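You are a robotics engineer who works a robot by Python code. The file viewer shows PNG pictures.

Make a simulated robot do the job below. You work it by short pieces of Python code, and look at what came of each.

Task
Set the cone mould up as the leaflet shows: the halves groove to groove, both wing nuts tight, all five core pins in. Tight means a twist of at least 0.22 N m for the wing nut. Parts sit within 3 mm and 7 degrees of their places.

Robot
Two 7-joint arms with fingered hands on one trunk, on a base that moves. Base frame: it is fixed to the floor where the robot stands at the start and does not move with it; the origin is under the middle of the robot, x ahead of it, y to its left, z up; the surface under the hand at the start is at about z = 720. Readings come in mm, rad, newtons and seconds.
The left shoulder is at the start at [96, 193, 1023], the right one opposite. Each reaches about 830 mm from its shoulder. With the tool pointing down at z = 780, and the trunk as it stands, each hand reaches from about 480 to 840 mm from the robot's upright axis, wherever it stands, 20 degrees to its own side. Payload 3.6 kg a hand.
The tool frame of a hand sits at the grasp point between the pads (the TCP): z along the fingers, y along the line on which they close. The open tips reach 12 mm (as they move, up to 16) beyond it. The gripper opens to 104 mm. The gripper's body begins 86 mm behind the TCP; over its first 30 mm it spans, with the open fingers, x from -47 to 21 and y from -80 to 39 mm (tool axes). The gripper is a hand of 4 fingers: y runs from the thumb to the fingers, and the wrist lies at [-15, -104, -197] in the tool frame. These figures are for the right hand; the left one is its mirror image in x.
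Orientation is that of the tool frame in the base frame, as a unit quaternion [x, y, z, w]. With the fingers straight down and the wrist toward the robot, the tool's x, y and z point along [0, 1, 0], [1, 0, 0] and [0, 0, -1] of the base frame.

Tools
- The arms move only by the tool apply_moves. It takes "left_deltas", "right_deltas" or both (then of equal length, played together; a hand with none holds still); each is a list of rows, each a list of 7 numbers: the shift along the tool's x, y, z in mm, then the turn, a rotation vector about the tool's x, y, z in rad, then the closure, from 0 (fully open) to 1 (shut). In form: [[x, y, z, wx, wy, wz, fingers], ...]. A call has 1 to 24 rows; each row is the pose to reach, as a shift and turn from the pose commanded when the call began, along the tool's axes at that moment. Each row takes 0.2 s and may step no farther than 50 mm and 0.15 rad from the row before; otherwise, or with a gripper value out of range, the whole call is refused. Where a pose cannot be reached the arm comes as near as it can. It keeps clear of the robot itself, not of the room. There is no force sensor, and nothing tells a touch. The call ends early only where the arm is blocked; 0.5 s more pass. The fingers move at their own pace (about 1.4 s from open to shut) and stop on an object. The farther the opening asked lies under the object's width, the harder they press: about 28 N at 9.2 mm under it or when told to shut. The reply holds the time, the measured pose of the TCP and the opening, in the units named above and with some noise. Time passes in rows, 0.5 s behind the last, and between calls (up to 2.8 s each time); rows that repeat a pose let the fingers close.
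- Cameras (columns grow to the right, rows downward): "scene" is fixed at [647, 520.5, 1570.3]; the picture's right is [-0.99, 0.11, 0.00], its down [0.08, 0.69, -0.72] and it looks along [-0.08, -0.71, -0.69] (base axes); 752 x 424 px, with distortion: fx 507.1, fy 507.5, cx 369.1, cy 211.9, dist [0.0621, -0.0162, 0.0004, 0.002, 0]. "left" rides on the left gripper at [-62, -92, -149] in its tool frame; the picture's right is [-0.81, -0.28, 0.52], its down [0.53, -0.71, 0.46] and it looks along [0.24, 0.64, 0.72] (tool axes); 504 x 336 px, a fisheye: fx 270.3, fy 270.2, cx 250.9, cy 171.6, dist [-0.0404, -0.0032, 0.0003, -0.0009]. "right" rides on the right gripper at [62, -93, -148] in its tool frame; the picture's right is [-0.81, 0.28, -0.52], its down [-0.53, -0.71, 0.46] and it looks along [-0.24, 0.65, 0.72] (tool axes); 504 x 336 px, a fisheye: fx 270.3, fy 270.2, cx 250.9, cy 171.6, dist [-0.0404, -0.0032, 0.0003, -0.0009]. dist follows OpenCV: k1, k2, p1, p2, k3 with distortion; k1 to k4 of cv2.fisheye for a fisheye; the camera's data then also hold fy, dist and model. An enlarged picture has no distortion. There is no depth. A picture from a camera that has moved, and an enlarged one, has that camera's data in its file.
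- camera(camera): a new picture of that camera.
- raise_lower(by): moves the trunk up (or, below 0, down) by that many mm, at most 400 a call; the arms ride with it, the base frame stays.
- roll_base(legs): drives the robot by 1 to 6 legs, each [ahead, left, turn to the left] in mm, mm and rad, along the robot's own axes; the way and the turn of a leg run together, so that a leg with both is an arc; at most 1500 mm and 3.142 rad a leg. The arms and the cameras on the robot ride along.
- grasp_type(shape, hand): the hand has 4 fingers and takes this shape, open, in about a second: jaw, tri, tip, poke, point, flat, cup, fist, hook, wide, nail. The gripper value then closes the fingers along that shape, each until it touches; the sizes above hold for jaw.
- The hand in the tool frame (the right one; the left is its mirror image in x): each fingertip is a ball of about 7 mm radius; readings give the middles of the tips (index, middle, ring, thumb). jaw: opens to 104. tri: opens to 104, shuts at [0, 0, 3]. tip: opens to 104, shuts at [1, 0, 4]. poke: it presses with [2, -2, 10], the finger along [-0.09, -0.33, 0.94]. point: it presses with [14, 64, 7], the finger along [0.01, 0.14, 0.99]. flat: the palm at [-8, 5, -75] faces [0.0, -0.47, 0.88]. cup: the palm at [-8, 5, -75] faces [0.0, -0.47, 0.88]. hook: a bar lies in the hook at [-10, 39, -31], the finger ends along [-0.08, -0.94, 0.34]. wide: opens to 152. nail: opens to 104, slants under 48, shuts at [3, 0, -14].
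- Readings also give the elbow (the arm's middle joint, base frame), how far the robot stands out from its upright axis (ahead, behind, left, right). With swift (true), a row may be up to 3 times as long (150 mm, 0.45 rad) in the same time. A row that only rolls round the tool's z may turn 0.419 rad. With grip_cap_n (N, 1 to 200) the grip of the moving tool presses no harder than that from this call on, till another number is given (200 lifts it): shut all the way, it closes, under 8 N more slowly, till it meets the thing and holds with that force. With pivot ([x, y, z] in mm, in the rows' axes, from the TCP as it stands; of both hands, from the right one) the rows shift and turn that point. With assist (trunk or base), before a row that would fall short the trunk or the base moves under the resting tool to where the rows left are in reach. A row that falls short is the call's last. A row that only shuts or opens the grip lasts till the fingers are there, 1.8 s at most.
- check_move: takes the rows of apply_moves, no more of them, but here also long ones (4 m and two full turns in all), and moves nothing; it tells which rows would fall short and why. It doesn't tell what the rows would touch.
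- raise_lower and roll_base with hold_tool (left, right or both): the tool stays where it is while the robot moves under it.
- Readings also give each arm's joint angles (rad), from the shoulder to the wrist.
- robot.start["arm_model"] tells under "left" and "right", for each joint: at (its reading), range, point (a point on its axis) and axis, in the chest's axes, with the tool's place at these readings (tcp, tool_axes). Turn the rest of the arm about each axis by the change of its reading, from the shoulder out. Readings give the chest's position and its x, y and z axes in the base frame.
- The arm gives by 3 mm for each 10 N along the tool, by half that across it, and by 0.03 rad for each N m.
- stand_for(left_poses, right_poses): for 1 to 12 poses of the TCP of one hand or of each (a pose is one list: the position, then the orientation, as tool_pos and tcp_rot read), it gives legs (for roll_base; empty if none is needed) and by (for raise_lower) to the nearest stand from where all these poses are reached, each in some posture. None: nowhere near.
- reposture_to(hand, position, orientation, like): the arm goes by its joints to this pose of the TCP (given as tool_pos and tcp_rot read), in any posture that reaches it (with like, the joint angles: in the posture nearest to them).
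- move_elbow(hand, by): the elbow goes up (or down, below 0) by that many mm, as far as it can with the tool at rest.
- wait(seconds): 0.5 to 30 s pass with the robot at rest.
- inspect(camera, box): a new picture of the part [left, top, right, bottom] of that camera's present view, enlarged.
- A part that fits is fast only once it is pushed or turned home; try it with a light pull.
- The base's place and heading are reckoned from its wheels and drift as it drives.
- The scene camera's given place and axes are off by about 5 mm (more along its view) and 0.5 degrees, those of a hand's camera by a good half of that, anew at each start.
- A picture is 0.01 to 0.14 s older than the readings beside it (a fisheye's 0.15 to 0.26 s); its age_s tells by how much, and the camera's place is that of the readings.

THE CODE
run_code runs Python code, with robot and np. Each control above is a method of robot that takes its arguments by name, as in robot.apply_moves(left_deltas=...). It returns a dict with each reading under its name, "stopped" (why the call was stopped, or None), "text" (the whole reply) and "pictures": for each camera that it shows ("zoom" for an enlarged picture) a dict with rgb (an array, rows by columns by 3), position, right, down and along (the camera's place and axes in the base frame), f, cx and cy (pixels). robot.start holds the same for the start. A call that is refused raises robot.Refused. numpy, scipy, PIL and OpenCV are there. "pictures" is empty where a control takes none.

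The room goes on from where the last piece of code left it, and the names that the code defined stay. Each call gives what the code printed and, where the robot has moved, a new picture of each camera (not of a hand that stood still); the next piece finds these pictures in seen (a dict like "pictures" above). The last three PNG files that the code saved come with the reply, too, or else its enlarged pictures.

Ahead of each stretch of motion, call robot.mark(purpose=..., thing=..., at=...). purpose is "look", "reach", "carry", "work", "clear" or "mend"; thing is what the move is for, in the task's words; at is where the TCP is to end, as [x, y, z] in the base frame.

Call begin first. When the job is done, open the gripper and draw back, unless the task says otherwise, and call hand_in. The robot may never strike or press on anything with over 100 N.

Request:
begin()

```text
The code runs in /workdir/runs/start0.
time: 0.0
left_tool_pos: [525.1, 177.6, 994.7]
left_tcp_rot: [0.707, 0.707, -0.001, 0.0]
left_opening: 103.6
left_shape: jaw
left_fingertips: [[-6.0, 57.8, 2.5], [11.0, 59.1, 3.8], [28.6, 60.3, -0.4], [0.0, -58.7, 2.1]]
left_joint angles: [1.998, 0.733, -0.675, 2.037, 1.093, -2.011, 0.911]
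left_elbow: [339.8, 386.6, 993.4]
right_tool_pos: [465.1, -226.2, 964.0]
right_tcp_rot: [0.707, 0.707, 0.0, 0.0]
right_opening: 103.4
right_shape: jaw
right_fingertips: [[6.4, 58.6, 3.1], [-11.4, 58.9, 4.2], [-27.9, 58.0, 0.2], [0.4, -59.2, 2.2]]
right_joint angles: [1.81, 0.979, -0.513, 2.286, -1.915, 1.958, -2.196]
right_elbow: [277.4, -442.9, 974.4]
trunk travel left (down, up): [-250.0, 286.0]
robot x, y, heading: [0.1, -0.7, -0.002]
stands out: [600.0, 292.0, 465.0, 521.0]
chest position: [80.5, -0.6, 1034.8]
chest axes: [[0.8012, 0.0, -0.5984], [0.0, 1.0, 0.0], [0.5984, 0.0, 0.8012]]
at 0 s; pictures: scene, right, left
```

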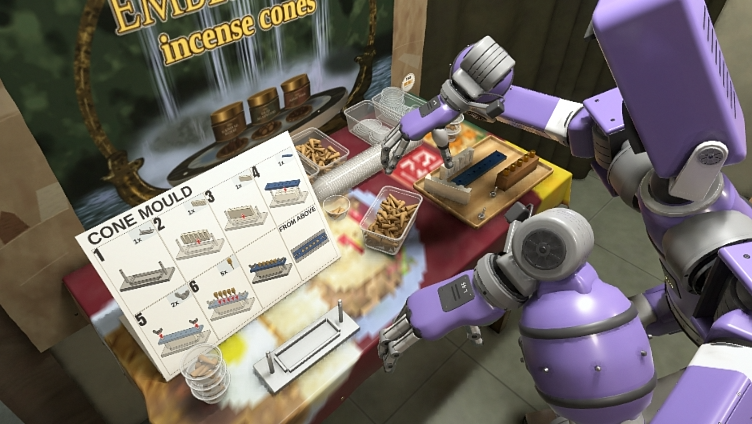

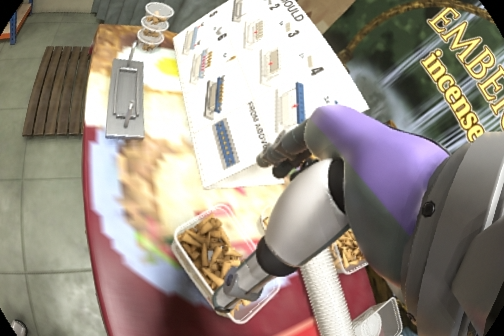

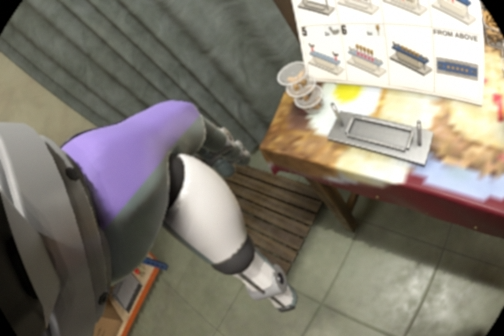

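```python
from PIL import Image
import cv2, json
print(robot.start.keys())
print(robot.start['arm_model'])
for k,v in robot.start['pictures'].items():
    print(k,{a:b for a,b in v.items() if a!='rgb'})
def zoom(cam,box,name):
    r=robot.inspect(camera=cam,box=box)
    p=r['pictures']['zoom']
    Image.fromarray(p['rgb']).save(name)
    print(name,p['rgb'].shape,{a:b for a,b in p.items() if a!='rgb'})
    return p
z1=zoom('scene',[70,130,350,390],'a.png')
z2=zoom('scene',[400,110,570,240],'b.png')
z3=zoom('scene',[240,285,380,405],'c.png')
```

```text
dict_keys(['stopped', 'text', 'time', 'left_tool_pos', 'left_tcp_rot', 'left_opening', 'left_shape', 'left_fingertips', 'left_joint angles', 'left_elbow', 'right_tool_pos', 'right_tcp_rot', 'right_opening', 'right_shape', 'right_fingertips', 'right_joint angles', 'right_elbow', 'trunk travel left (down, up)', 'robot x, y, heading', 'stands out', 'chest position', 'chest axes', 'pictures', 'arm_model'])
{'left': {'at': [1.9991, 0.73234, -0.67562, 2.0361, 1.09258, -2.0101, 0.91193], 'range': [[-1.15192, 2.96706], [-0.40143, 2.56563], [-2.56563, 2.56563], [0.03491, 2.51327], [-2.86234, 2.86234], [-2.00713, 2.00713], [-3.00197, 3.00197]], 'point': [[20.0, 124.6, 0.0], [20.0, 192.6, 0.0], [83.3, 255.2, 28.9], [232.7, 387.6, 122.1], [227.7, 333.0, 201.7], [178.1, 192.9, 329.2], [230.9, 192.9, 313.8]], 'axis': [[0.0, -1.0, 0.0], [-0.4154, 0.0, 0.9097], [-0.6764, -0.6686, -0.3089], [0.7343, -0.5802, -0.3522], [0.2533, 0.7156, -0.6509], [-0.2213, -0.6122, -0.7591], [-0.9601, 0.0, 0.2798]], 'slides': [False, False, False, False, False, False, False], 'tcp': [379.8, 177.9, 233.7], 'tool_axes': [[0.0, 1.0, 0.0001], [0.8012, -0.0001, 0.5983], [0.5983, 0.0, -0.8012]]}, 'right': {'at': [1.80938, 0.97965, -0.51295, 2.28673, -1.91375, 1.95861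, -2.1951], 'range': [[-1.15192, 2.96706], [-0.40143, 2.56563], [-2.56563, 2.56563], [0.03491, 2.51327], [-2.86234, 2.86234], [-2.00713, 2.00713], [-3.00197, 3.00197]], 'point': [[20.0, -124.6, 0.0], [20.0, -192.6, 0.0], [70.7, -270.3, 12.3], [194.5, -443.7, 68.6], [190.5, -387.5, 147.1], [149.0, -240.4, 269.5], [201.8, -240.4, 254.2]], 'axis': [[0.0, -1.0, 0.0], [0.2363, 0.0, -0.9717], [0.5415, -0.8303, 0.1317], [-0.8189, -0.4856, 0.3059], [-0.212, 0.7513, 0.625], [-0.2268, 0.5843, -0.7792], [0.9602, 0.0001, -0.2794]], 'slides': [False, False, False, False, False, False, False], 'tcp': [350.7, -225.4, 174.1], 'tool_axes': [[-0.0002, 1.0, -0.0003], [0.801, 0.0003, 0.5987], [0.5987, -0.0002, -0.801]]}}
scene {'position': array([ 647. ,  520.5, 1570.3]), 'right': array([-0.9941,  0.108 ,  0.    ]), 'down': array([ 0.0751,  0.6909, -0.7191]), 'along': array([-0.0777, -0.7149, -0.6949]), 'f': 507.1, 'cx': 369.1, 'cy': 211.9, 'fy': 507.5, 'dist': array([ 0.0621, -0.0162,  0.0004,  0.002 ,  0.    ]), 'model': 'radial', 'age_s': 0.04}
right {'position': array([ 372.2, -165.4, 1112. ]), 'right': array([ 0.2747, -0.8108,  0.5167]), 'down': array([-0.7139, -0.532 , -0.4553]), 'along': array([ 0.6442, -0.2439, -0.725 ]), 'f': 270.3, 'cx': 250.9, 'cy': 171.6, 'fy': 270.2, 'dist': array([-0.0404, -0.0032,  0.0003, -0.0009]), 'model': 'fisheye', 'age_s': 0.17}
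left {'position': array([ 430.8,  117.2, 1142.5]), 'right': array([-0.275 , -0.8105, -0.5172]), 'down': array([-0.7131,  0.5328, -0.4556]), 'along': array([ 0.6449,  0.2435, -0.7244]), 'f': 270.3, 'cx': 250.9, 'cy': 171.6, 'fy': 270.2, 'dist': array([-0.0404, -0.0032,  0.0003, -0.0009]), 'model': 'fisheye', 'age_s': 0.218}
a.png (421, 752, 3) {'position': array([ 647. ,  520.5, 1570.3]), 'right': array([-0.9941,  0.108 ,  0.    ]), 'down': array([ 0.0751,  0.6909, -0.7191]), 'along': array([-0.0777, -0.7149, -0.6949]), 'f': 825.7, 'cx': 613.0, 'cy': 132.9, 'age_s': 0.04}
b.png (421, 752, 3) {'position': array([ 647. ,  520.5, 1570.3]), 'right': array([-0.9941,  0.108 ,  0.    ]), 'down': array([ 0.0751,  0.6909, -0.7191]), 'along': array([-0.0777, -0.7149, -0.6949]), 'f': 1645.2, 'cx': 3.8, 'cy': 329.4, 'age_s': 0.04}
c.png (421, 752, 3) {'position': array([ 647. ,  520.5, 1570.3]), 'right': array([-0.9941,  0.108 ,  0.    ]), 'down': array([ 0.0751,  0.6909, -0.7191]), 'along': array([-0.0777, -0.7149, -0.6949]), 'f': 1799.1, 'cx': 584.8, 'cy': -258.0, 'age_s': 0.04}
at 0 s; pictures: a.png, b.png, c.png
```

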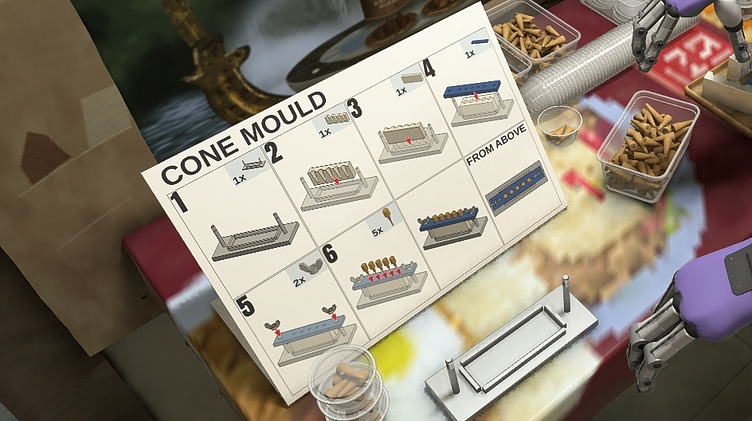

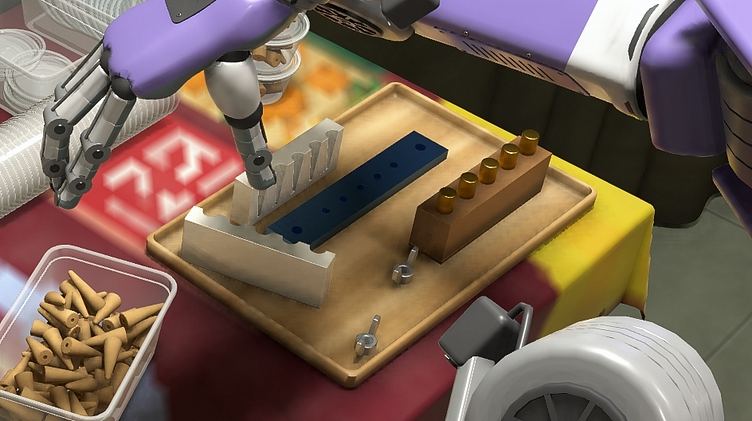

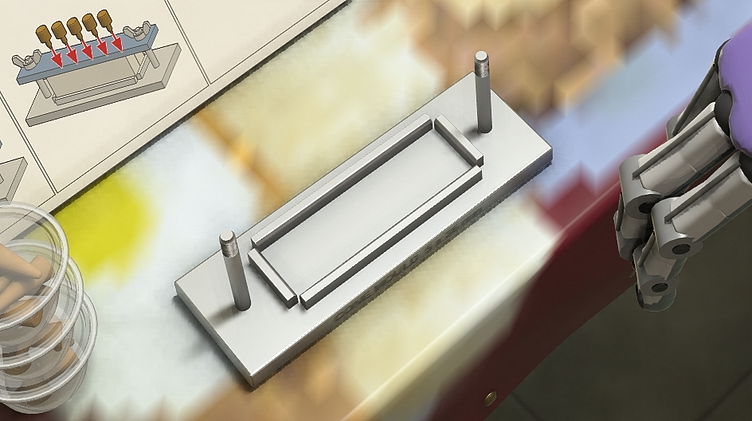

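```python
z=zoom('scene',[90,195,230,295],'a.png')
z=zoom('scene',[200,150,330,240],'b.png')
z=zoom('scene',[135,255,275,360],'c.png')
```

```text
a.png (421, 752, 3) {'position': array([ 647. ,  520.5, 1570.3]), 'right': array([-0.9941,  0.108 ,  0.    ]), 'down': array([ 0.0751,  0.6909, -0.7191]), 'along': array([-0.0777, -0.7149, -0.6949]), 'f': 2145.7, 'cx': 1251.4, 'cy': 71.1, 'age_s': 0.04}
b.png (421, 752, 3) {'position': array([ 647. ,  520.5, 1570.3]), 'right': array([-0.9941,  0.108 ,  0.    ]), 'down': array([ 0.0751,  0.6909, -0.7191]), 'along': array([-0.0777, -0.7149, -0.6949]), 'f': 2372.2, 'cx': 861.1, 'cy': 289.1, 'age_s': 0.04}
c.png (421, 752, 3) {'position': array([ 647. ,  520.5, 1570.3]), 'right': array([-0.9941,  0.108 ,  0.    ]), 'down': array([ 0.0751,  0.6909, -0.7191]), 'along': array([-0.0777, -0.7149, -0.6949]), 'f': 2042.4, 'cx': 1031.1, 'cy': -171.4, 'age_s': 0.04}
at 0 s; pictures: a.png, b.png, c.png
```

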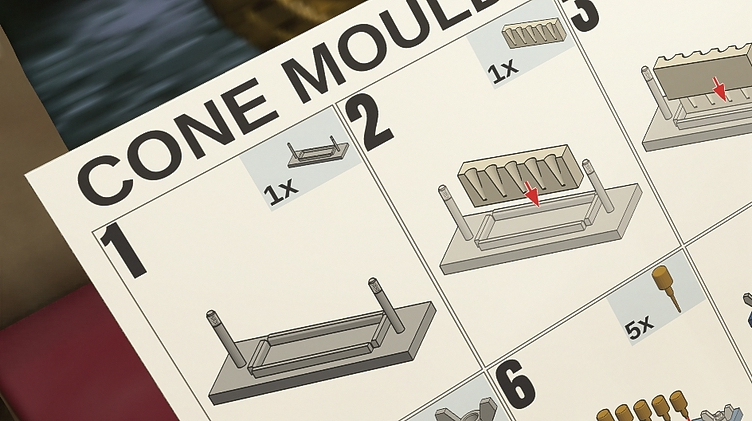

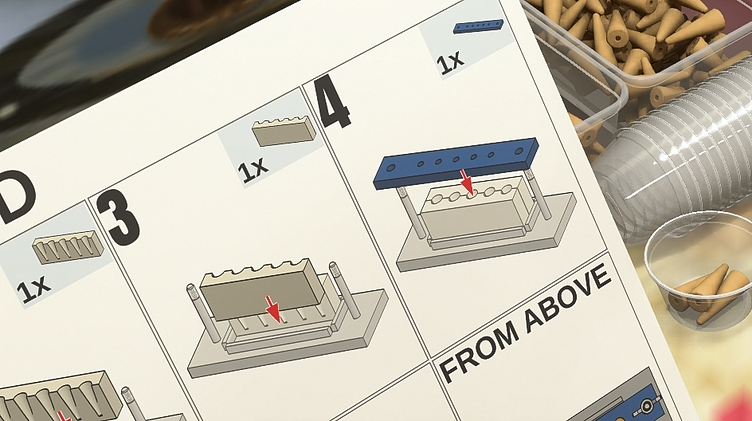

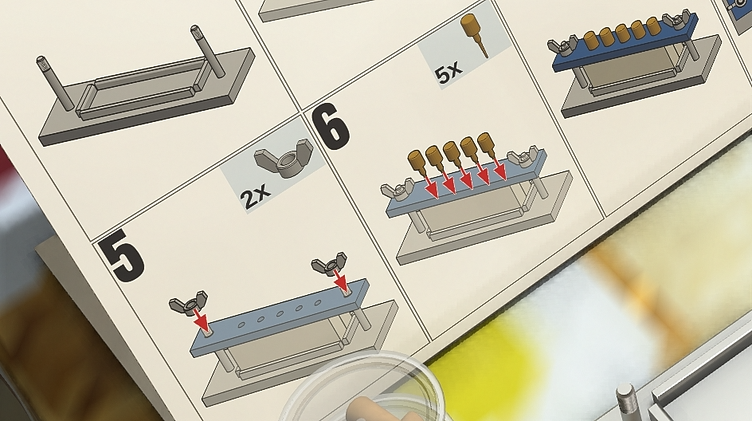

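```python
z=zoom('scene',[235,215,340,290],'a.png')
z=zoom('scene',[415,135,505,215],'b.png')
z=zoom('scene',[465,140,560,230],'c.png')
```

```text
a.png (421, 752, 3) {'position': array([ 647. ,  520.5, 1570.3]), 'right': array([-0.9941,  0.108 ,  0.    ]), 'down': array([ 0.0751,  0.6909, -0.7191]), 'along': array([-0.0777, -0.7149, -0.6949]), 'f': 2850.3, 'cx': 833.5, 'cy': -17.6, 'age_s': 0.04}
b.png (421, 752, 3) {'position': array([ 647. ,  520.5, 1570.3]), 'right': array([-0.9941,  0.108 ,  0.    ]), 'down': array([ 0.0751,  0.6909, -0.7191]), 'along': array([-0.0777, -0.7149, -0.6949]), 'f': 2673.5, 'cx': -100.9, 'cy': 404.1, 'age_s': 0.04}
c.png (421, 752, 3) {'position': array([ 647. ,  520.5, 1570.3]), 'right': array([-0.9941,  0.108 ,  0.    ]), 'down': array([ 0.0751,  0.6909, -0.7191]), 'along': array([-0.0777, -0.7149, -0.6949]), 'f': 2380.7, 'cx': -291.5, 'cy': 335.8, 'age_s': 0.04}
at 0 s; pictures: a.png, b.png, c.png
```

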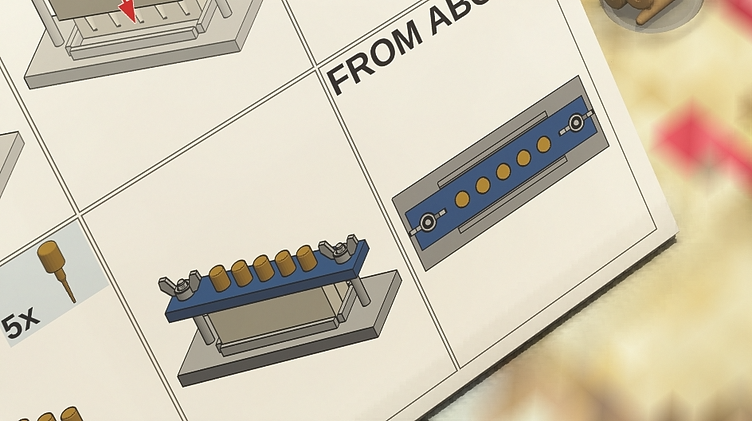

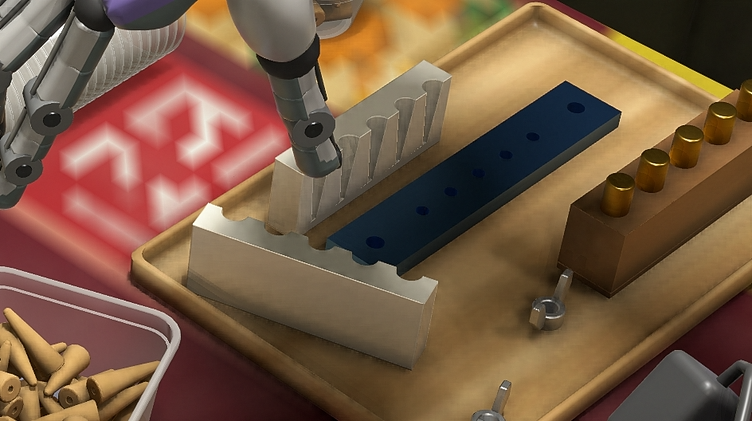

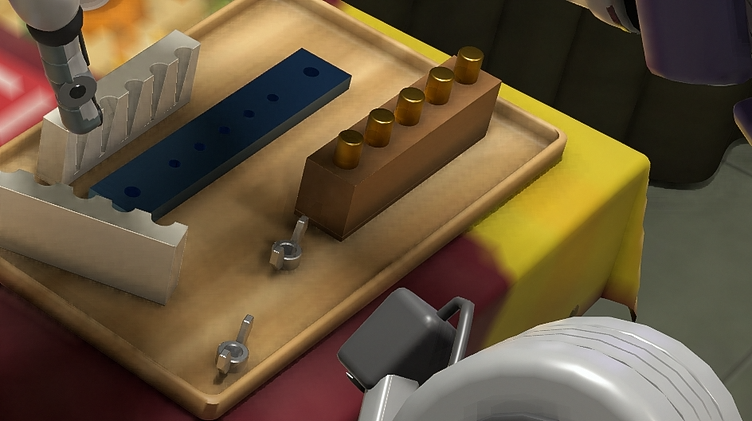

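```python
from scipy.spatial.transform import Rotation as Rot
np.set_printoptions(precision=2,suppress=True,linewidth=160)
def ray(p,u,v):
    f=p['f']; fy=p.get('fy',f)
    if 'dist' in p and p.get('dist') is not None:
        K=np.array([[f,0,p['cx']],[0,fy,p['cy']],[0,0,1.]])
        pt=np.array([[[u,v]]],float)
        if p['model']=='fisheye': x,y=cv2.fisheye.undistortPoints(pt,K,np.array(p['dist'],float))[0,0]
        else: x,y=cv2.undistortPoints(pt,K,np.array(p['dist'],float))[0,0]
    else: x,y=(u-p['cx'])/f,(v-p['cy'])/fy
    d=x*np.array(p['right'])+y*np.array(p['down'])+np.array(p['along'])
    return np.array(p['position'],float),d/np.linalg.norm(d)
def onz(p,u,v,z):
    o,d=ray(p,u,v); return o+d*(z-o[2])/d[2]
def proj(p,X):
    X=np.atleast_2d(np.array(X,float))-p['position']
    c=np.stack([X@p['right'],X@p['down'],X@p['along']],1)
    f=p['f']; fy=p.get('fy',f)
    if 'dist' in p and p.get('dist') is not None:
        K=np.array([[f,0,p['cx']],[0,fy,p['cy']],[0,0,1.]])
        if p['model']=='fisheye': return cv2.fisheye.projectPoints(c.reshape(-1,1,3),np.zeros(3),np.zeros(3),K,np.array(p['dist'],float))[0].reshape(-1,2)
        return cv2.projectPoints(c,np.zeros(3),np.zeros(3),K,np.array(p['dist'],float))[0].reshape(-1,2)
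    return np.stack([c[:,0]/c[:,2]*f+p['cx'],c[:,1]/c[:,2]*fy+p['cy']],1)
def tri(obs):
    A=np.zeros((3,3));b=np.zeros(3);rs=[]
    for p,u,v in obs:
        o,d=ray(p,u,v);M=np.eye(3)-np.outer(d,d);A+=M;b+=M@o;rs.append((o,M))
    X=np.linalg.solve(A,b)
    return X,[round(float(np.linalg.norm(M@(X-o))),1) for o,M in rs]
def zoom(cam,box,name=None):
    r=robot.inspect(camera=cam,box=[int(round(b)) for b in box])
    p=r['pictures']['zoom']
    if name: Image.fromarray(p['rgb']).save(name)
    return p
bS=zoom('scene',[245,290,370,400],'a.png')
bR=zoom('right',[85,50,165,145],'b.png')
bL=zoom('left',[315,90,445,175],'c.png')
for p in (bS,bR,bL): print(p['rgb'].shape,{a:b for a,b in p.items() if a!='rgb'})
```

```text
(421, 752, 3) {'position': array([ 647. ,  520.5, 1570.3]), 'right': array([-0.99,  0.11,  0.  ]), 'down': array([ 0.08,  0.69, -0.72]), 'along': array([-0.08, -0.71, -0.69]), 'f': 1962.9, 'cx': 613.5, 'cy': -300.9, 'age_s': 0.04}
(504, 504, 3) {'position': array([ 372.2, -165.4, 1112. ]), 'right': array([ 0.27, -0.81,  0.52]), 'down': array([-0.71, -0.53, -0.46]), 'along': array([ 0.64, -0.24, -0.72]), 'f': 1041.3, 'cx': 841.1, 'cy': 610.8, 'age_s': 0.17}
(504, 504, 3) {'position': array([ 430.8,  117.2, 1142.5]), 'right': array([-0.28, -0.81, -0.52]), 'down': array([-0.71,  0.53, -0.46]), 'along': array([ 0.64,  0.24, -0.72]), 'f': 711.4, 'cx': -172.7, 'cy': 388.3, 'age_s': 0.218}
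at 0 s; pictures: a.png, b.png, c.png
```

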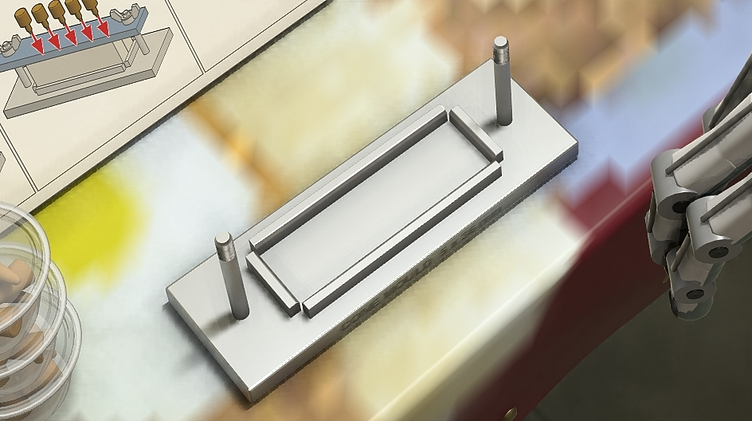

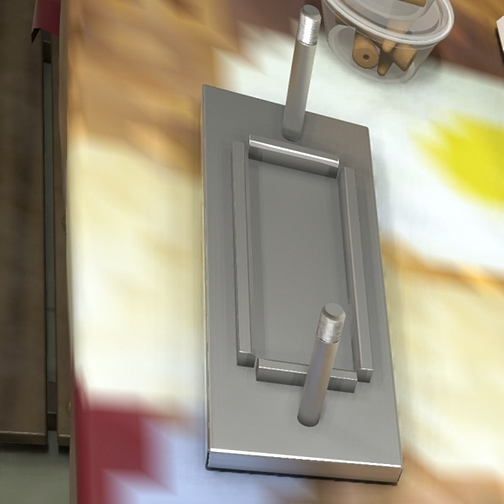

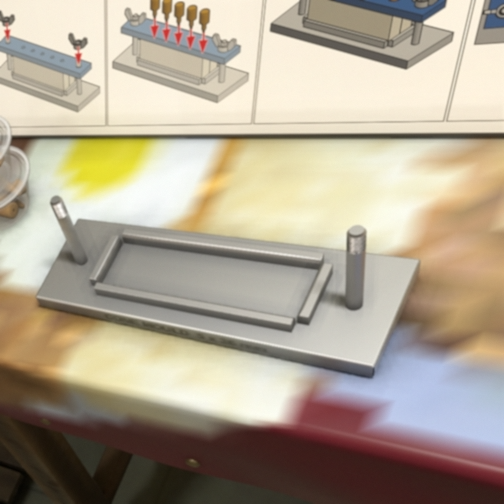

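```python
pts={'studA_top':[(501,41),(333,310),(357,231)],
'studB_top':[(223,238),(311,11),(57,200)],
'studA_bot':[(504,121),(309,416),(354,303)],
'studB_bot':[(240,313),(293,132),(80,260)],
'cA_near':[(578,141),(208,450),(374,366)],
'cA_far':[(491,59),(401,466),(419,260)],
'cB_near':[(250,389),(203,85),(37,297)],
'cB_far':[(166,288),(368,127),(78,220)]}
for k,v in pts.items():
    o=[(p,*uv) for p,uv in zip((bS,bR,bL),v)]
    print(k,*tri(o),'SR',tri(o[:2]),'RL',tri(o[1:]))
```

```text
studA_top [640.18 -49.64 792.42] [0.5, 2.3, 1.8] SR (array([640.72, -49.75, 793.36]), [1.3, 1.3]) RL (array([640.7 , -49.79, 792.08]), [2.0, 2.0])
studB_top [770.53  43.77 793.15] [1.1, 2.8, 1.9] SR (array([770.79,  43.3 , 794.13]), [1.9, 1.9]) RL (array([772.86,  43.89, 791.64]), [2.2, 2.2])
studA_bot [641.47 -49.67 725.71] [1.0, 2.7, 1.9] SR (array([642.26, -49.5 , 726.52]), [1.8, 1.8]) RL (array([641.49, -50.02, 726.34]), [2.3, 2.3])
studB_bot [772.1   44.47 727.76] [1.5, 3.5, 2.5] SR (array([772.27,  43.41, 728.79]), [2.4, 2.4]) RL (array([776.7 ,  45.07, 723.72]), [2.6, 2.6])
cA_near [604.67 -32.98 725.13] [0.2, 1.8, 2.0] SR (array([605.42, -33.14, 726.08]), [0.8, 0.8]) RL (array([604.71, -32.9 , 724.91]), [1.9, 1.9])
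cA_far [645.41 -88.87 724.49] [0.7, 2.6, 2.0] SR (array([646.18, -88.78, 725.49]), [1.5, 1.5]) RL (array([645.45, -89.09, 724.85]), [2.3, 2.3])
cB_near [765.9   82.88 726.83] [0.8, 2.7, 2.5] SR (array([766.25,  81.9 , 727.87]), [1.5, 1.5]) RL (array([769.25,  83.87, 723.49]), [2.3, 2.3])
cB_far [806.94  27.25 726.19] [1.0, 3.3, 2.8] SR (array([807.16,  26.25, 727.55]), [2.0, 2.0]) RL (array([811.11,  27.76, 722.58]), [2.8, 2.8])
at 0 s; pictures: none, as the robot has not moved
```

```python
tA=zoom('scene',[415,145,485,212],'a.png')
tB=zoom('scene',[485,145,550,200],'b.png')
tC=zoom('scene',[465,180,515,228],'c.png')
for p in (tA,tB,tC): print(p['rgb'].shape,{a:b for a,b in p.items() if a!='rgb'})
```

```text
(421, 752, 3) {'position': array([ 647. ,  520.5, 1570.3]), 'right': array([-0.99,  0.11,  0.  ]), 'down': array([ 0.08,  0.69, -0.72]), 'along': array([-0.08, -0.71, -0.69]), 'f': 3194.2, 'cx': -131.6, 'cy': 420.0, 'age_s': 0.04}
(421, 752, 3) {'position': array([ 647. ,  520.5, 1570.3]), 'right': array([-0.99,  0.11,  0.  ]), 'down': array([ 0.08,  0.69, -0.72]), 'along': array([-0.08, -0.71, -0.69]), 'f': 3897.3, 'cx': -755.6, 'cy': 511.2, 'age_s': 0.04}
(421, 752, 3) {'position': array([ 647. ,  520.5, 1570.3]), 'right': array([-0.99,  0.11,  0.  ]), 'down': array([ 0.08,  0.69, -0.72]), 'along': array([-0.08, -0.71, -0.69]), 'f': 4463.3, 'cx': -682.6, 'cy': 279.3, 'age_s': 0.04}
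at 0 s; pictures: a.png, b.png, c.png
```

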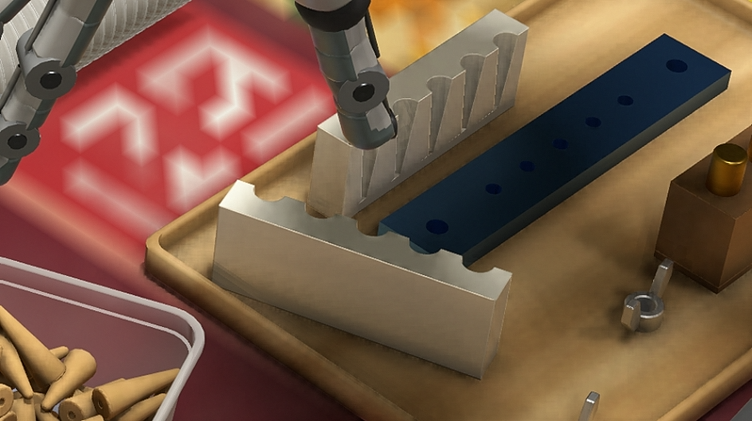

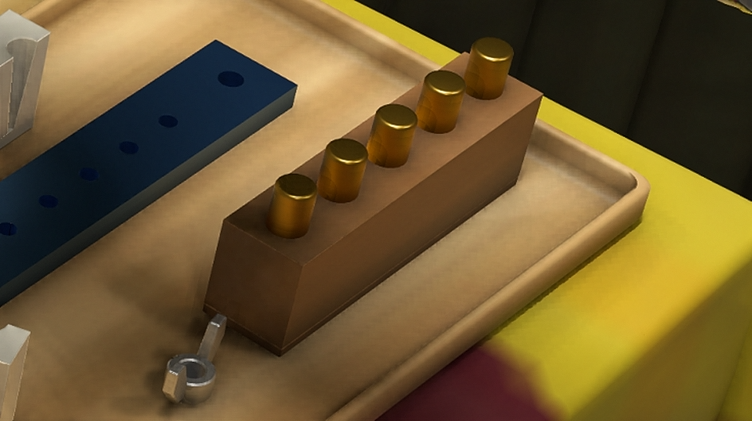

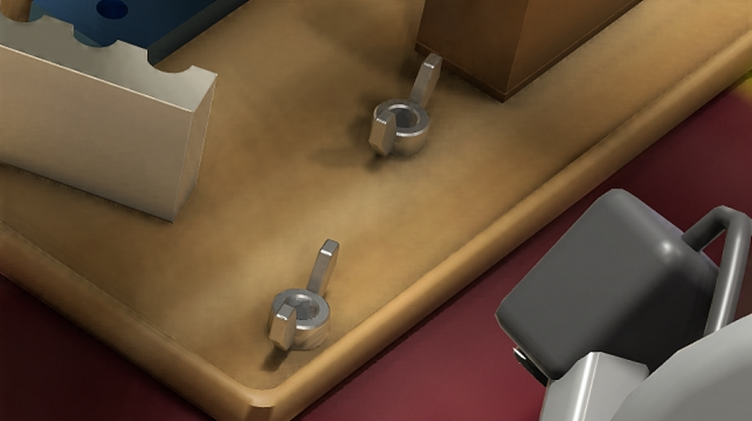

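```python
def vert(p,bot,top,zb):
    B=onz(p,*bot,zb); o,d=ray(p,*top)
    # closest point of ray to vertical through B
    t=np.dot(B[:2]-o[:2],d[:2])/np.dot(d[:2],d[:2]); T=o+t*d
    return B,T
for zb in (716,720,724):
    print('zb',zb)
    print('H1 front-left',*vert(tA,(211,283),(219,205),zb))
    print('H1 front-right',*vert(tA,(481,379),(496,300),zb))
    zt=vert(tA,(481,379),(496,300),zb)[1][2]
    print('H1 top back', onz(tA,238,180,zt), onz(tA,512,273,zt))
    print('H2',*vert(tA,(513,107),(528,28),zb),'back',onz(tA,496,9,zt),onz(tA,317,127,zt))
    print('H2 near',onz(tA,343,217,zb))
    print('bar',*vert(tA,(727,88),(730,70),zb))
    z2=zb+10
    print('bar holes',[onz(tA,*uv,z2) for uv in [(437,227),(493,189),(527,166),(560,144),(593,122),(626,100),(677,66)]])
    print('bar corners',onz(tA,666,33,z2),onz(tA,730,70,z2),onz(tA,379,222,z2))
    print('rack',*vert(tB,(281,355),(302,265),zb),*vert(tB,(517,184),(543,94),zb),*vert(tB,(203,309),(223,219),zb))
    print('nuts',onz(tC,401,114,zb+10),onz(tC,300,306,zb+10))
```

```text
zb 716
H1 front-left [ 405.73 -422.43  716.  ] [ 405.64 -422.4   757.03]
H1 front-right [ 311.45 -355.46  716.  ] [ 311.26 -355.39  757.4 ]
H1 top back [ 395.38 -436.3   757.4 ] [ 301.28 -369.94  757.4 ]
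H2 [ 256.17 -520.37  716.  ] [ 255.82 -520.24  758.14] back [ 265.52 -535.59  757.4 ] [ 357.22 -465.82  757.4 ]
H2 near [ 344.1  -456.92  716.  ]
bar [ 161.11 -523.24  716.  ] [ 161.57 -523.46  725.64]
bar holes [array([ 311.07, -435.22,  726.  ]), array([ 282.54, -456.24,  726.  ]), array([ 264.86, -469.24,  726.  ]), array([ 247.47, -481.85,  726.  ]), array([ 229.81, -494.65,  726.  ]), array([ 211.87, -507.66,  726.  ]), array([ 183.58, -528.18,  726.  ])]
bar corners [ 181.59 -551.43  726.  ] [ 161.78 -523.01  726.  ] [ 333.77 -440.82  726.  ]
rack [ 204.36 -395.09  716.  ] [ 204.7  -395.26  754.71] [  96.86 -472.63  716.  ] [  96.94 -472.67  755.16] [ 223.34 -420.31  716.  ] [ 223.44 -420.36  754.87]
nuts [ 240.4  -381.92  726.  ] [ 289.45 -309.05  726.  ]
zb 720
H1 front-left [ 406.86 -418.01  720.  ] [ 406.77 -417.99  760.84]
H1 front-right [ 313.02 -351.36  720.  ] [ 312.83 -351.29  761.2 ]
H1 top back [ 396.56 -431.82  761.2 ] [ 302.9  -365.77  761.2 ]
H2 [ 258.  -515.5  720. ] [ 257.65 -515.37  761.94] back [ 267.3  -530.65  761.2 ] [ 358.58 -461.2   761.2 ]
H2 near [ 345.52 -452.35  720.  ]
bar [ 163.39 -518.36  720.  ] [ 163.84 -518.57  729.59]
bar holes [array([ 312.66, -430.69,  730.  ]), array([ 284.27, -451.62,  730.  ]), array([ 266.67, -464.55,  730.  ]), array([ 249.36, -477.1 ,  730.  ]), array([ 231.79, -489.84,  730.  ]), array([ 213.93, -502.79,  730.  ]), array([ 185.77, -523.21,  730.  ])]
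bar corners [ 183.8  -546.35  730.  ] [ 164.08 -518.06  730.  ] [ 335.26 -436.27  730.  ]
rack [ 206.43 -390.8   720.  ] [ 206.77 -390.97  758.53] [  99.44 -467.98  720.  ] [  99.51 -468.02  758.98] [ 225.32 -415.9   720.  ] [ 225.43 -415.95  758.69]
nuts [ 242.32 -377.64  730.  ] [ 291.14 -305.12  730.  ]
zb 724
H1 front-left [ 407.99 -413.6   724.  ] [ 407.9  -413.58  764.65]
H1 front-right [ 314.59 -347.26  724.  ] [ 314.41 -347.19  765.01]
H1 top back [ 397.74 -427.34  765.01] [ 304.52 -361.61  765.01]
H2 [ 259.83 -510.62  724.  ] [ 259.48 -510.49  765.74] back [ 269.09 -525.7   765.01] [ 359.93 -456.58  765.01]
H2 near [ 346.94 -447.77  724.  ]
bar [ 165.66 -513.47  724.  ] [ 166.12 -513.68  733.55]
bar holes [array([ 314.25, -426.16,  734.  ]), array([ 285.99, -446.99,  734.  ]), array([ 268.48, -459.86,  734.  ]), array([ 251.26, -472.35,  734.  ]), array([ 233.76, -485.03,  734.  ]), array([ 215.99, -497.92,  734.  ]), array([ 187.97, -518.25,  734.  ])]
bar corners [ 186.   -541.28  734.  ] [ 166.38 -513.12  734.  ] [ 336.74 -431.72  734.  ]
rack [ 208.5  -386.52  724.  ] [ 208.85 -386.68  762.35] [ 102.01 -463.33  724.  ] [ 102.09 -463.37  762.79] [ 227.31 -411.5   724.  ] [ 227.41 -411.55  762.51]
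nuts [ 244.25 -373.37  734.  ] [ 292.84 -301.19  734.  ]
at 0 s; pictures: none, as the robot has not moved
```

```python
from scipy.optimize import least_squares
AM=robot.start['arm_model']
def rotm(a,t):
    a=np.array(a,float);a/=np.linalg.norm(a);K=np.array([[0,-a[2],a[1]],[a[2],0,-a[0]],[-a[1],a[0],0]])
    return np.eye(3)+np.sin(t)*K+(1-np.cos(t))*K@K
def fk_chest(h,q,full=False):
    m=AM[h];R=np.eye(3);t=np.zeros(3);P=[];A=[]
    for i in range(7):
        p=np.array(m['point'][i]);Ri=rotm(m['axis'][i],q[i]-m['at'][i])
        P.append(R@p+t);A.append(R@np.array(m['axis'][i]))
        t=t+R@(p-Ri@p);R=R@Ri
    pos=R@np.array(m['tcp'])+t;Rt=R@np.array(m['tool_axes']).T
    return (pos,Rt,np.array(P),np.array(A)) if full else (pos,Rt)
def Rz(a): return rotm([0,0,1],a)
def Rdown(yaw_deg):
    return Rz(np.radians(yaw_deg))@np.array([[0,1,0],[1,0,0],[0,0,-1.]]).T
CH0=np.array(robot.start['chest position']);CA0=np.array(robot.start['chest axes']).T
def chest(stand,dz=0):
    R=Rz(np.radians(stand[2]));return R@CH0+np.array([stand[0],stand[1],dz]),R@CA0
def ik(h,pos,R,ch,q0,iters=80,marg=0.03):
    c,Rc=ch;pt=Rc.T@(np.array(pos)-c);Rt=Rc.T@R
    rg=np.array(AM[h]['range']);lo=rg[:,0]+marg;hi=rg[:,1]-marg
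    q=np.clip(np.array(q0,float),lo,hi)
    for it in range(iters):
        p,Rm,P,A=fk_chest(h,q,True)
        e=np.r_[(pt-p)/200,Rot.from_matrix(Rt@Rm.T).as_rotvec()]
        if np.linalg.norm(e)<2e-3: return q,True
        J=np.vstack([np.cross(A,p-P).T/200,A.T])
        w=np.ones(7)
        for k in range(3):
            Jw=J*w;dq=w*(Jw.T@np.linalg.solve(Jw@Jw.T+2e-3*np.eye(6),e))
            bad=((q<=lo+1e-6)&(dq<0))|((q>=hi-1e-6)&(dq>0))
            if not bad.any():break
            w[bad]=0
        dq*=min(1,0.3/max(1e-9,np.abs(dq).max()))
        q=np.clip(q+dq,lo,hi)
    return q,False
q0=np.array(robot.start['right_joint angles'])
p,R=fk_chest('right',q0);print(CA0@p+CH0,CA0@R)
U=np.array([0.813,0.582,0]);N=np.array([0.582,-0.813,0])
S0=robot.start['pictures']['scene']
# table edge
for uv in [(375,420),(580,240)]:
    X=onz(bS,*uv,715);print('edge',X,X@U,X@N)
for uv in [(572,176),(545,200)]:
    X=onz(S0,*uv,715);print('edge',X,X@U,X@N)
def yawrange(pos,ch,y0,h='right',qs=None):
    q,ok=ik(h,pos,Rdown(y0),ch,q0 if qs is None else qs,200)
    if not ok: return None
    out=[]
    for s in (-1,1):
        qq=q.copy();y=y0
        while abs(y-y0)<300:
            q2,ok=ik(h,pos,Rdown(y+s*10),ch,qq)
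            if not ok:break
            qq=q2;y+=s*10
        out.append(y)
    return out
T={'studA':[641,-50,790],'studB':[771,44,790],'H1':[356,-393,755],'H2':[307,-490,755],'bar':[249,-477,728],'pin1':[198,-415,768],'pin5':[127,-466,768],'nut1':[242,-378,730],'nut2':[291,-305,730]}
for st in [(0,0,0),(0,0,-25),(100,100,-30),(150,150,-40),(150,200,-54),(220,230,-54)]:
    ch=chest(st);print(st,'u,n',np.dot(st[:2],U[:2]),np.dot(st[:2],N[:2]))
    for k,v in T.items():
        b=np.degrees(np.arctan2(v[1]-st[1],v[0]-st[0]))
        print('  ',k,yawrange(v,ch,int(round((b+20)/10)*10)),end='')
    print()
```

```text
[ 466.08 -225.91  964.77] [[-0.  1.  0.]
 [ 1.  0. -0.]
 [ 0.  0. -1.]]
edge [710.03  97.5  715.  ] 633.9994447477452 333.96459275863754
edge [608.65  16.4  715.  ] 504.3773957113776 340.90665010234346
edge [  15.32 -435.69  715.  ] -241.11656335023304 363.13582059023
edge [ 115.85 -354.64  715.  ] -112.21473527411233 355.7434751668776
(0, 0, 0) u,n 0.0 0.0
   studA [-100, 40]   studB None   H1 None   H2 [-340, 100]   bar [-40, 80]   pin1 None   pin5 None   nut1 None   nut2 None
(0, 0, -25) u,n 0.0 0.0
   studA [-20, 30]   studB None   H1 [-330, 20]   H2 [-340, 0]   bar [-340, 70]   pin1 None   pin5 None   nut1 None   nut2 None
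(100, 100, -30) u,n 139.5 -23.099999999999998
   studA [-80, 30]   studB None   H1 [-340, -10]   H2 [-350, -20]   bar [-360, 80]   pin1 None   pin5 [-370, 70]   nut1 None   nut2 None
(150, 150, -40) u,n 209.24999999999997 -34.64999999999999
   studA [-80, 30]   studB None   H1 [-350, -10]   H2 [-360, -30]   bar [-360, -30]   pin1 [-370, 60]   pin5 [-370, 70]   nut1 [-360, 60]   nut2 None
(150, 200, -54) u,n 238.35 -75.3
   studA [-50, 20]   studB None   H1 [-210, -20]   H2 [-170, -40]   bar [-200, -40]   pin1 [-370, -30]   pin5 [-370, -50]   nut1 [-360, -20]   nut2 [-350, -10]
(220, 230, -54) u,n 312.71999999999997 -58.949999999999996
   studA [-90, 20]   studB None   H1 [-360, -30]   H2 [-180, -50]   bar [-200, -50]   pin1 [-370, -50]   pin5 [-240, -60]   nut1 [-370, -40]   nut2 [-360, -20]
at 0 s; pictures: none, as the robot has not moved
```

```python
L0=robot.start['pictures']['left'];R0=robot.start['pictures']['right']
for uv in [(322,203),(280,280),(243,166)]: print('palletL',onz(L0,*uv,40))
for uv in [(23,134),(47,46),(84,135)]: print('palletR',onz(R0,*uv,40))
print('leg',onz(L0,352,230,0),'table corner',onz(L0,260,150,715),onz(R0,98,25,715))
print('leaflet',tri([(S0,342,258),(R0,204,188),(L0,482,102)]),tri([(S0,167,382),(R0,173,37),(L0,309,81)]))
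print('leaflet top',tri([(S0,288,131),(R0,368,108)]))
rng=np.random.default_rng(0)
def ikm(h,pos,R,ch,n=12):
    rg=np.array(AM[h]['range']);out=[]
    for i in range(n):
        s=np.array(AM[h]['at'])+rng.normal(0,0.5,7)
        s[4:]=rng.uniform(rg[4:,0],rg[4:,1])
        q,ok=ik(h,pos,R,ch,s,100)
        if ok: out.append(q)
    return out
import time
t=time.time()
ch=chest((173,263,0))
for k,y in [('studA',-54),('studB',-54),('H1',-125),('H2',-54),('pin5',-54)]:
    s=ikm('right',T[k],Rdown(y),ch);print(k,len(s));print(np.array(s))
print(time.time()-t)
```

```text
palletL [1011.98  221.94   40.  ]
palletL [776.27 543.62  40.  ]
palletL [1482.73  520.74   40.  ]
palletR [760.56 549.62  40.  ]
palletR [1270.69  949.81   40.  ]
palletR [952.57 287.48  40.  ]
leg [835.78 162.38   0.  ] table corner [850.69 222.31 715.  ] [853.88 213.75 715.  ]
leaflet (array([ 628.58, -226.76,  717.16]), [6.9, 2.0, 5.1]) (array([956.25,  35.74, 720.1 ]), [2.1, 4.9, 3.9])
leaflet top (array([ 717.58, -340.98,  980.1 ]), [3.1, 3.1])
studA 8
[[ 0.01  2.54  0.18  2.28  1.15 -1.01  2.43]
 [ 1.48  1.12 -0.86  2.28  0.71 -1.98  1.77]
 [ 1.07 -0.17  0.26  2.28  2.42  1.97 -2.97]
 [-0.1   2.27  0.41  2.28  1.09 -1.28  2.29]
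 [ 1.07 -0.17  0.26  2.28  2.42  1.97 -2.97]
 [ 1.86  1.21 -1.31  2.28 -2.31  1.85 -1.23]
 [ 1.06 -0.16  0.26  2.28  2.43  1.98 -2.97]
 [ 0.01  2.54  0.18  2.28 -2.    1.01 -0.71]]
studB 9
[[ 2.09  0.71 -1.52  1.74  0.87 -1.8   1.9 ]
 [-0.59  2.54  0.98  1.74  1.2  -1.44  2.11]
 [ 1.3  -0.11 -0.05  1.74 -0.66 -1.94  0.65]
 [ 2.06  0.71 -1.48  1.74 -2.3   1.82 -1.26]
 [ 1.31 -0.34  0.16  1.74 -0.9  -1.77  0.47]
 [ 1.3  -0.16 -0.01  1.74 -0.71 -1.91  0.61]
 [ 1.79  0.65 -1.1   1.74 -2.54  1.97 -1.44]
 [-0.58  2.54  0.98  1.74 -1.94  1.44 -1.03]
 [ 1.31 -0.32  0.14  1.74  2.27  1.79 -2.65]]
H1 9
[[ 2.91  0.57  2.04  1.89  2.82 -0.08  1.47]
 [ 1.4   2.09 -1.41  1.89 -1.97  1.26 -0.9 ]
 [ 1.12  2.12 -1.29  1.89 -1.9   1.11 -0.84]
 [-0.97  1.04  1.36  1.89 -2.22  1.61 -1.1 ]
 [-0.15  0.86  1.09  1.89  0.48 -1.96  1.62]
 [ 1.78  0.28  1.6   1.89 -1.23 -1.15  0.04]
 [ 1.55  2.08 -1.49  1.89 -2.02  1.33 -0.93]
 [ 1.16  0.36  1.3   1.89 -0.85 -1.7   0.37]
 [ 1.52  0.29  1.47  1.89 -1.09 -1.38  0.15]]
H2 8
[[ 2.92  1.04  1.67  1.44 -1.3  -0.95 -1.82]
 [ 0.26  2.09 -1.59  1.44  1.59  0.7   1.27]
 [ 2.64  2.38 -1.73  1.43  1.24 -1.02  0.01]
 [ 1.4   0.85  1.81  1.44  2.77  1.66  1.95]
 [ 1.87  0.92  1.83  1.44 -0.72 -1.49 -1.47]
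 [ 0.67  0.75  1.69  1.44  0.31 -1.67 -0.63]
 [ 0.91  2.13 -1.74  1.44  1.04  0.35  1.45]
 [ 0.05  0.72  1.54  1.43  0.84 -1.4  -0.22]]
pin5 9
[[ 1.84  1.37  2.02  1.31  2.25  1.6   1.36]
 [ 1.84  2.52 -2.03  1.31 -0.43  0.53  2.21]
 [ 2.34  1.4   1.67  1.31  2.13  1.51  1.3 ]
 [ 2.94  1.38  1.23  1.31  1.99  1.41  1.25]
 [ 2.33  1.4   1.68  1.31  2.13  1.51  1.3 ]
 [ 1.16  2.16 -2.38  1.31  1.19  0.79  1.23]
 [ 0.48  1.86 -2.32  1.31  1.75  1.21  1.18]
 [ 0.79  1.97 -2.41  1.31 -1.58 -1.05 -1.97]
 [ 0.29  0.78  2.23  1.31  0.46 -1.8  -0.92]]
2.0234122276306152
at 0 s; pictures: none, as the robot has not moved
```

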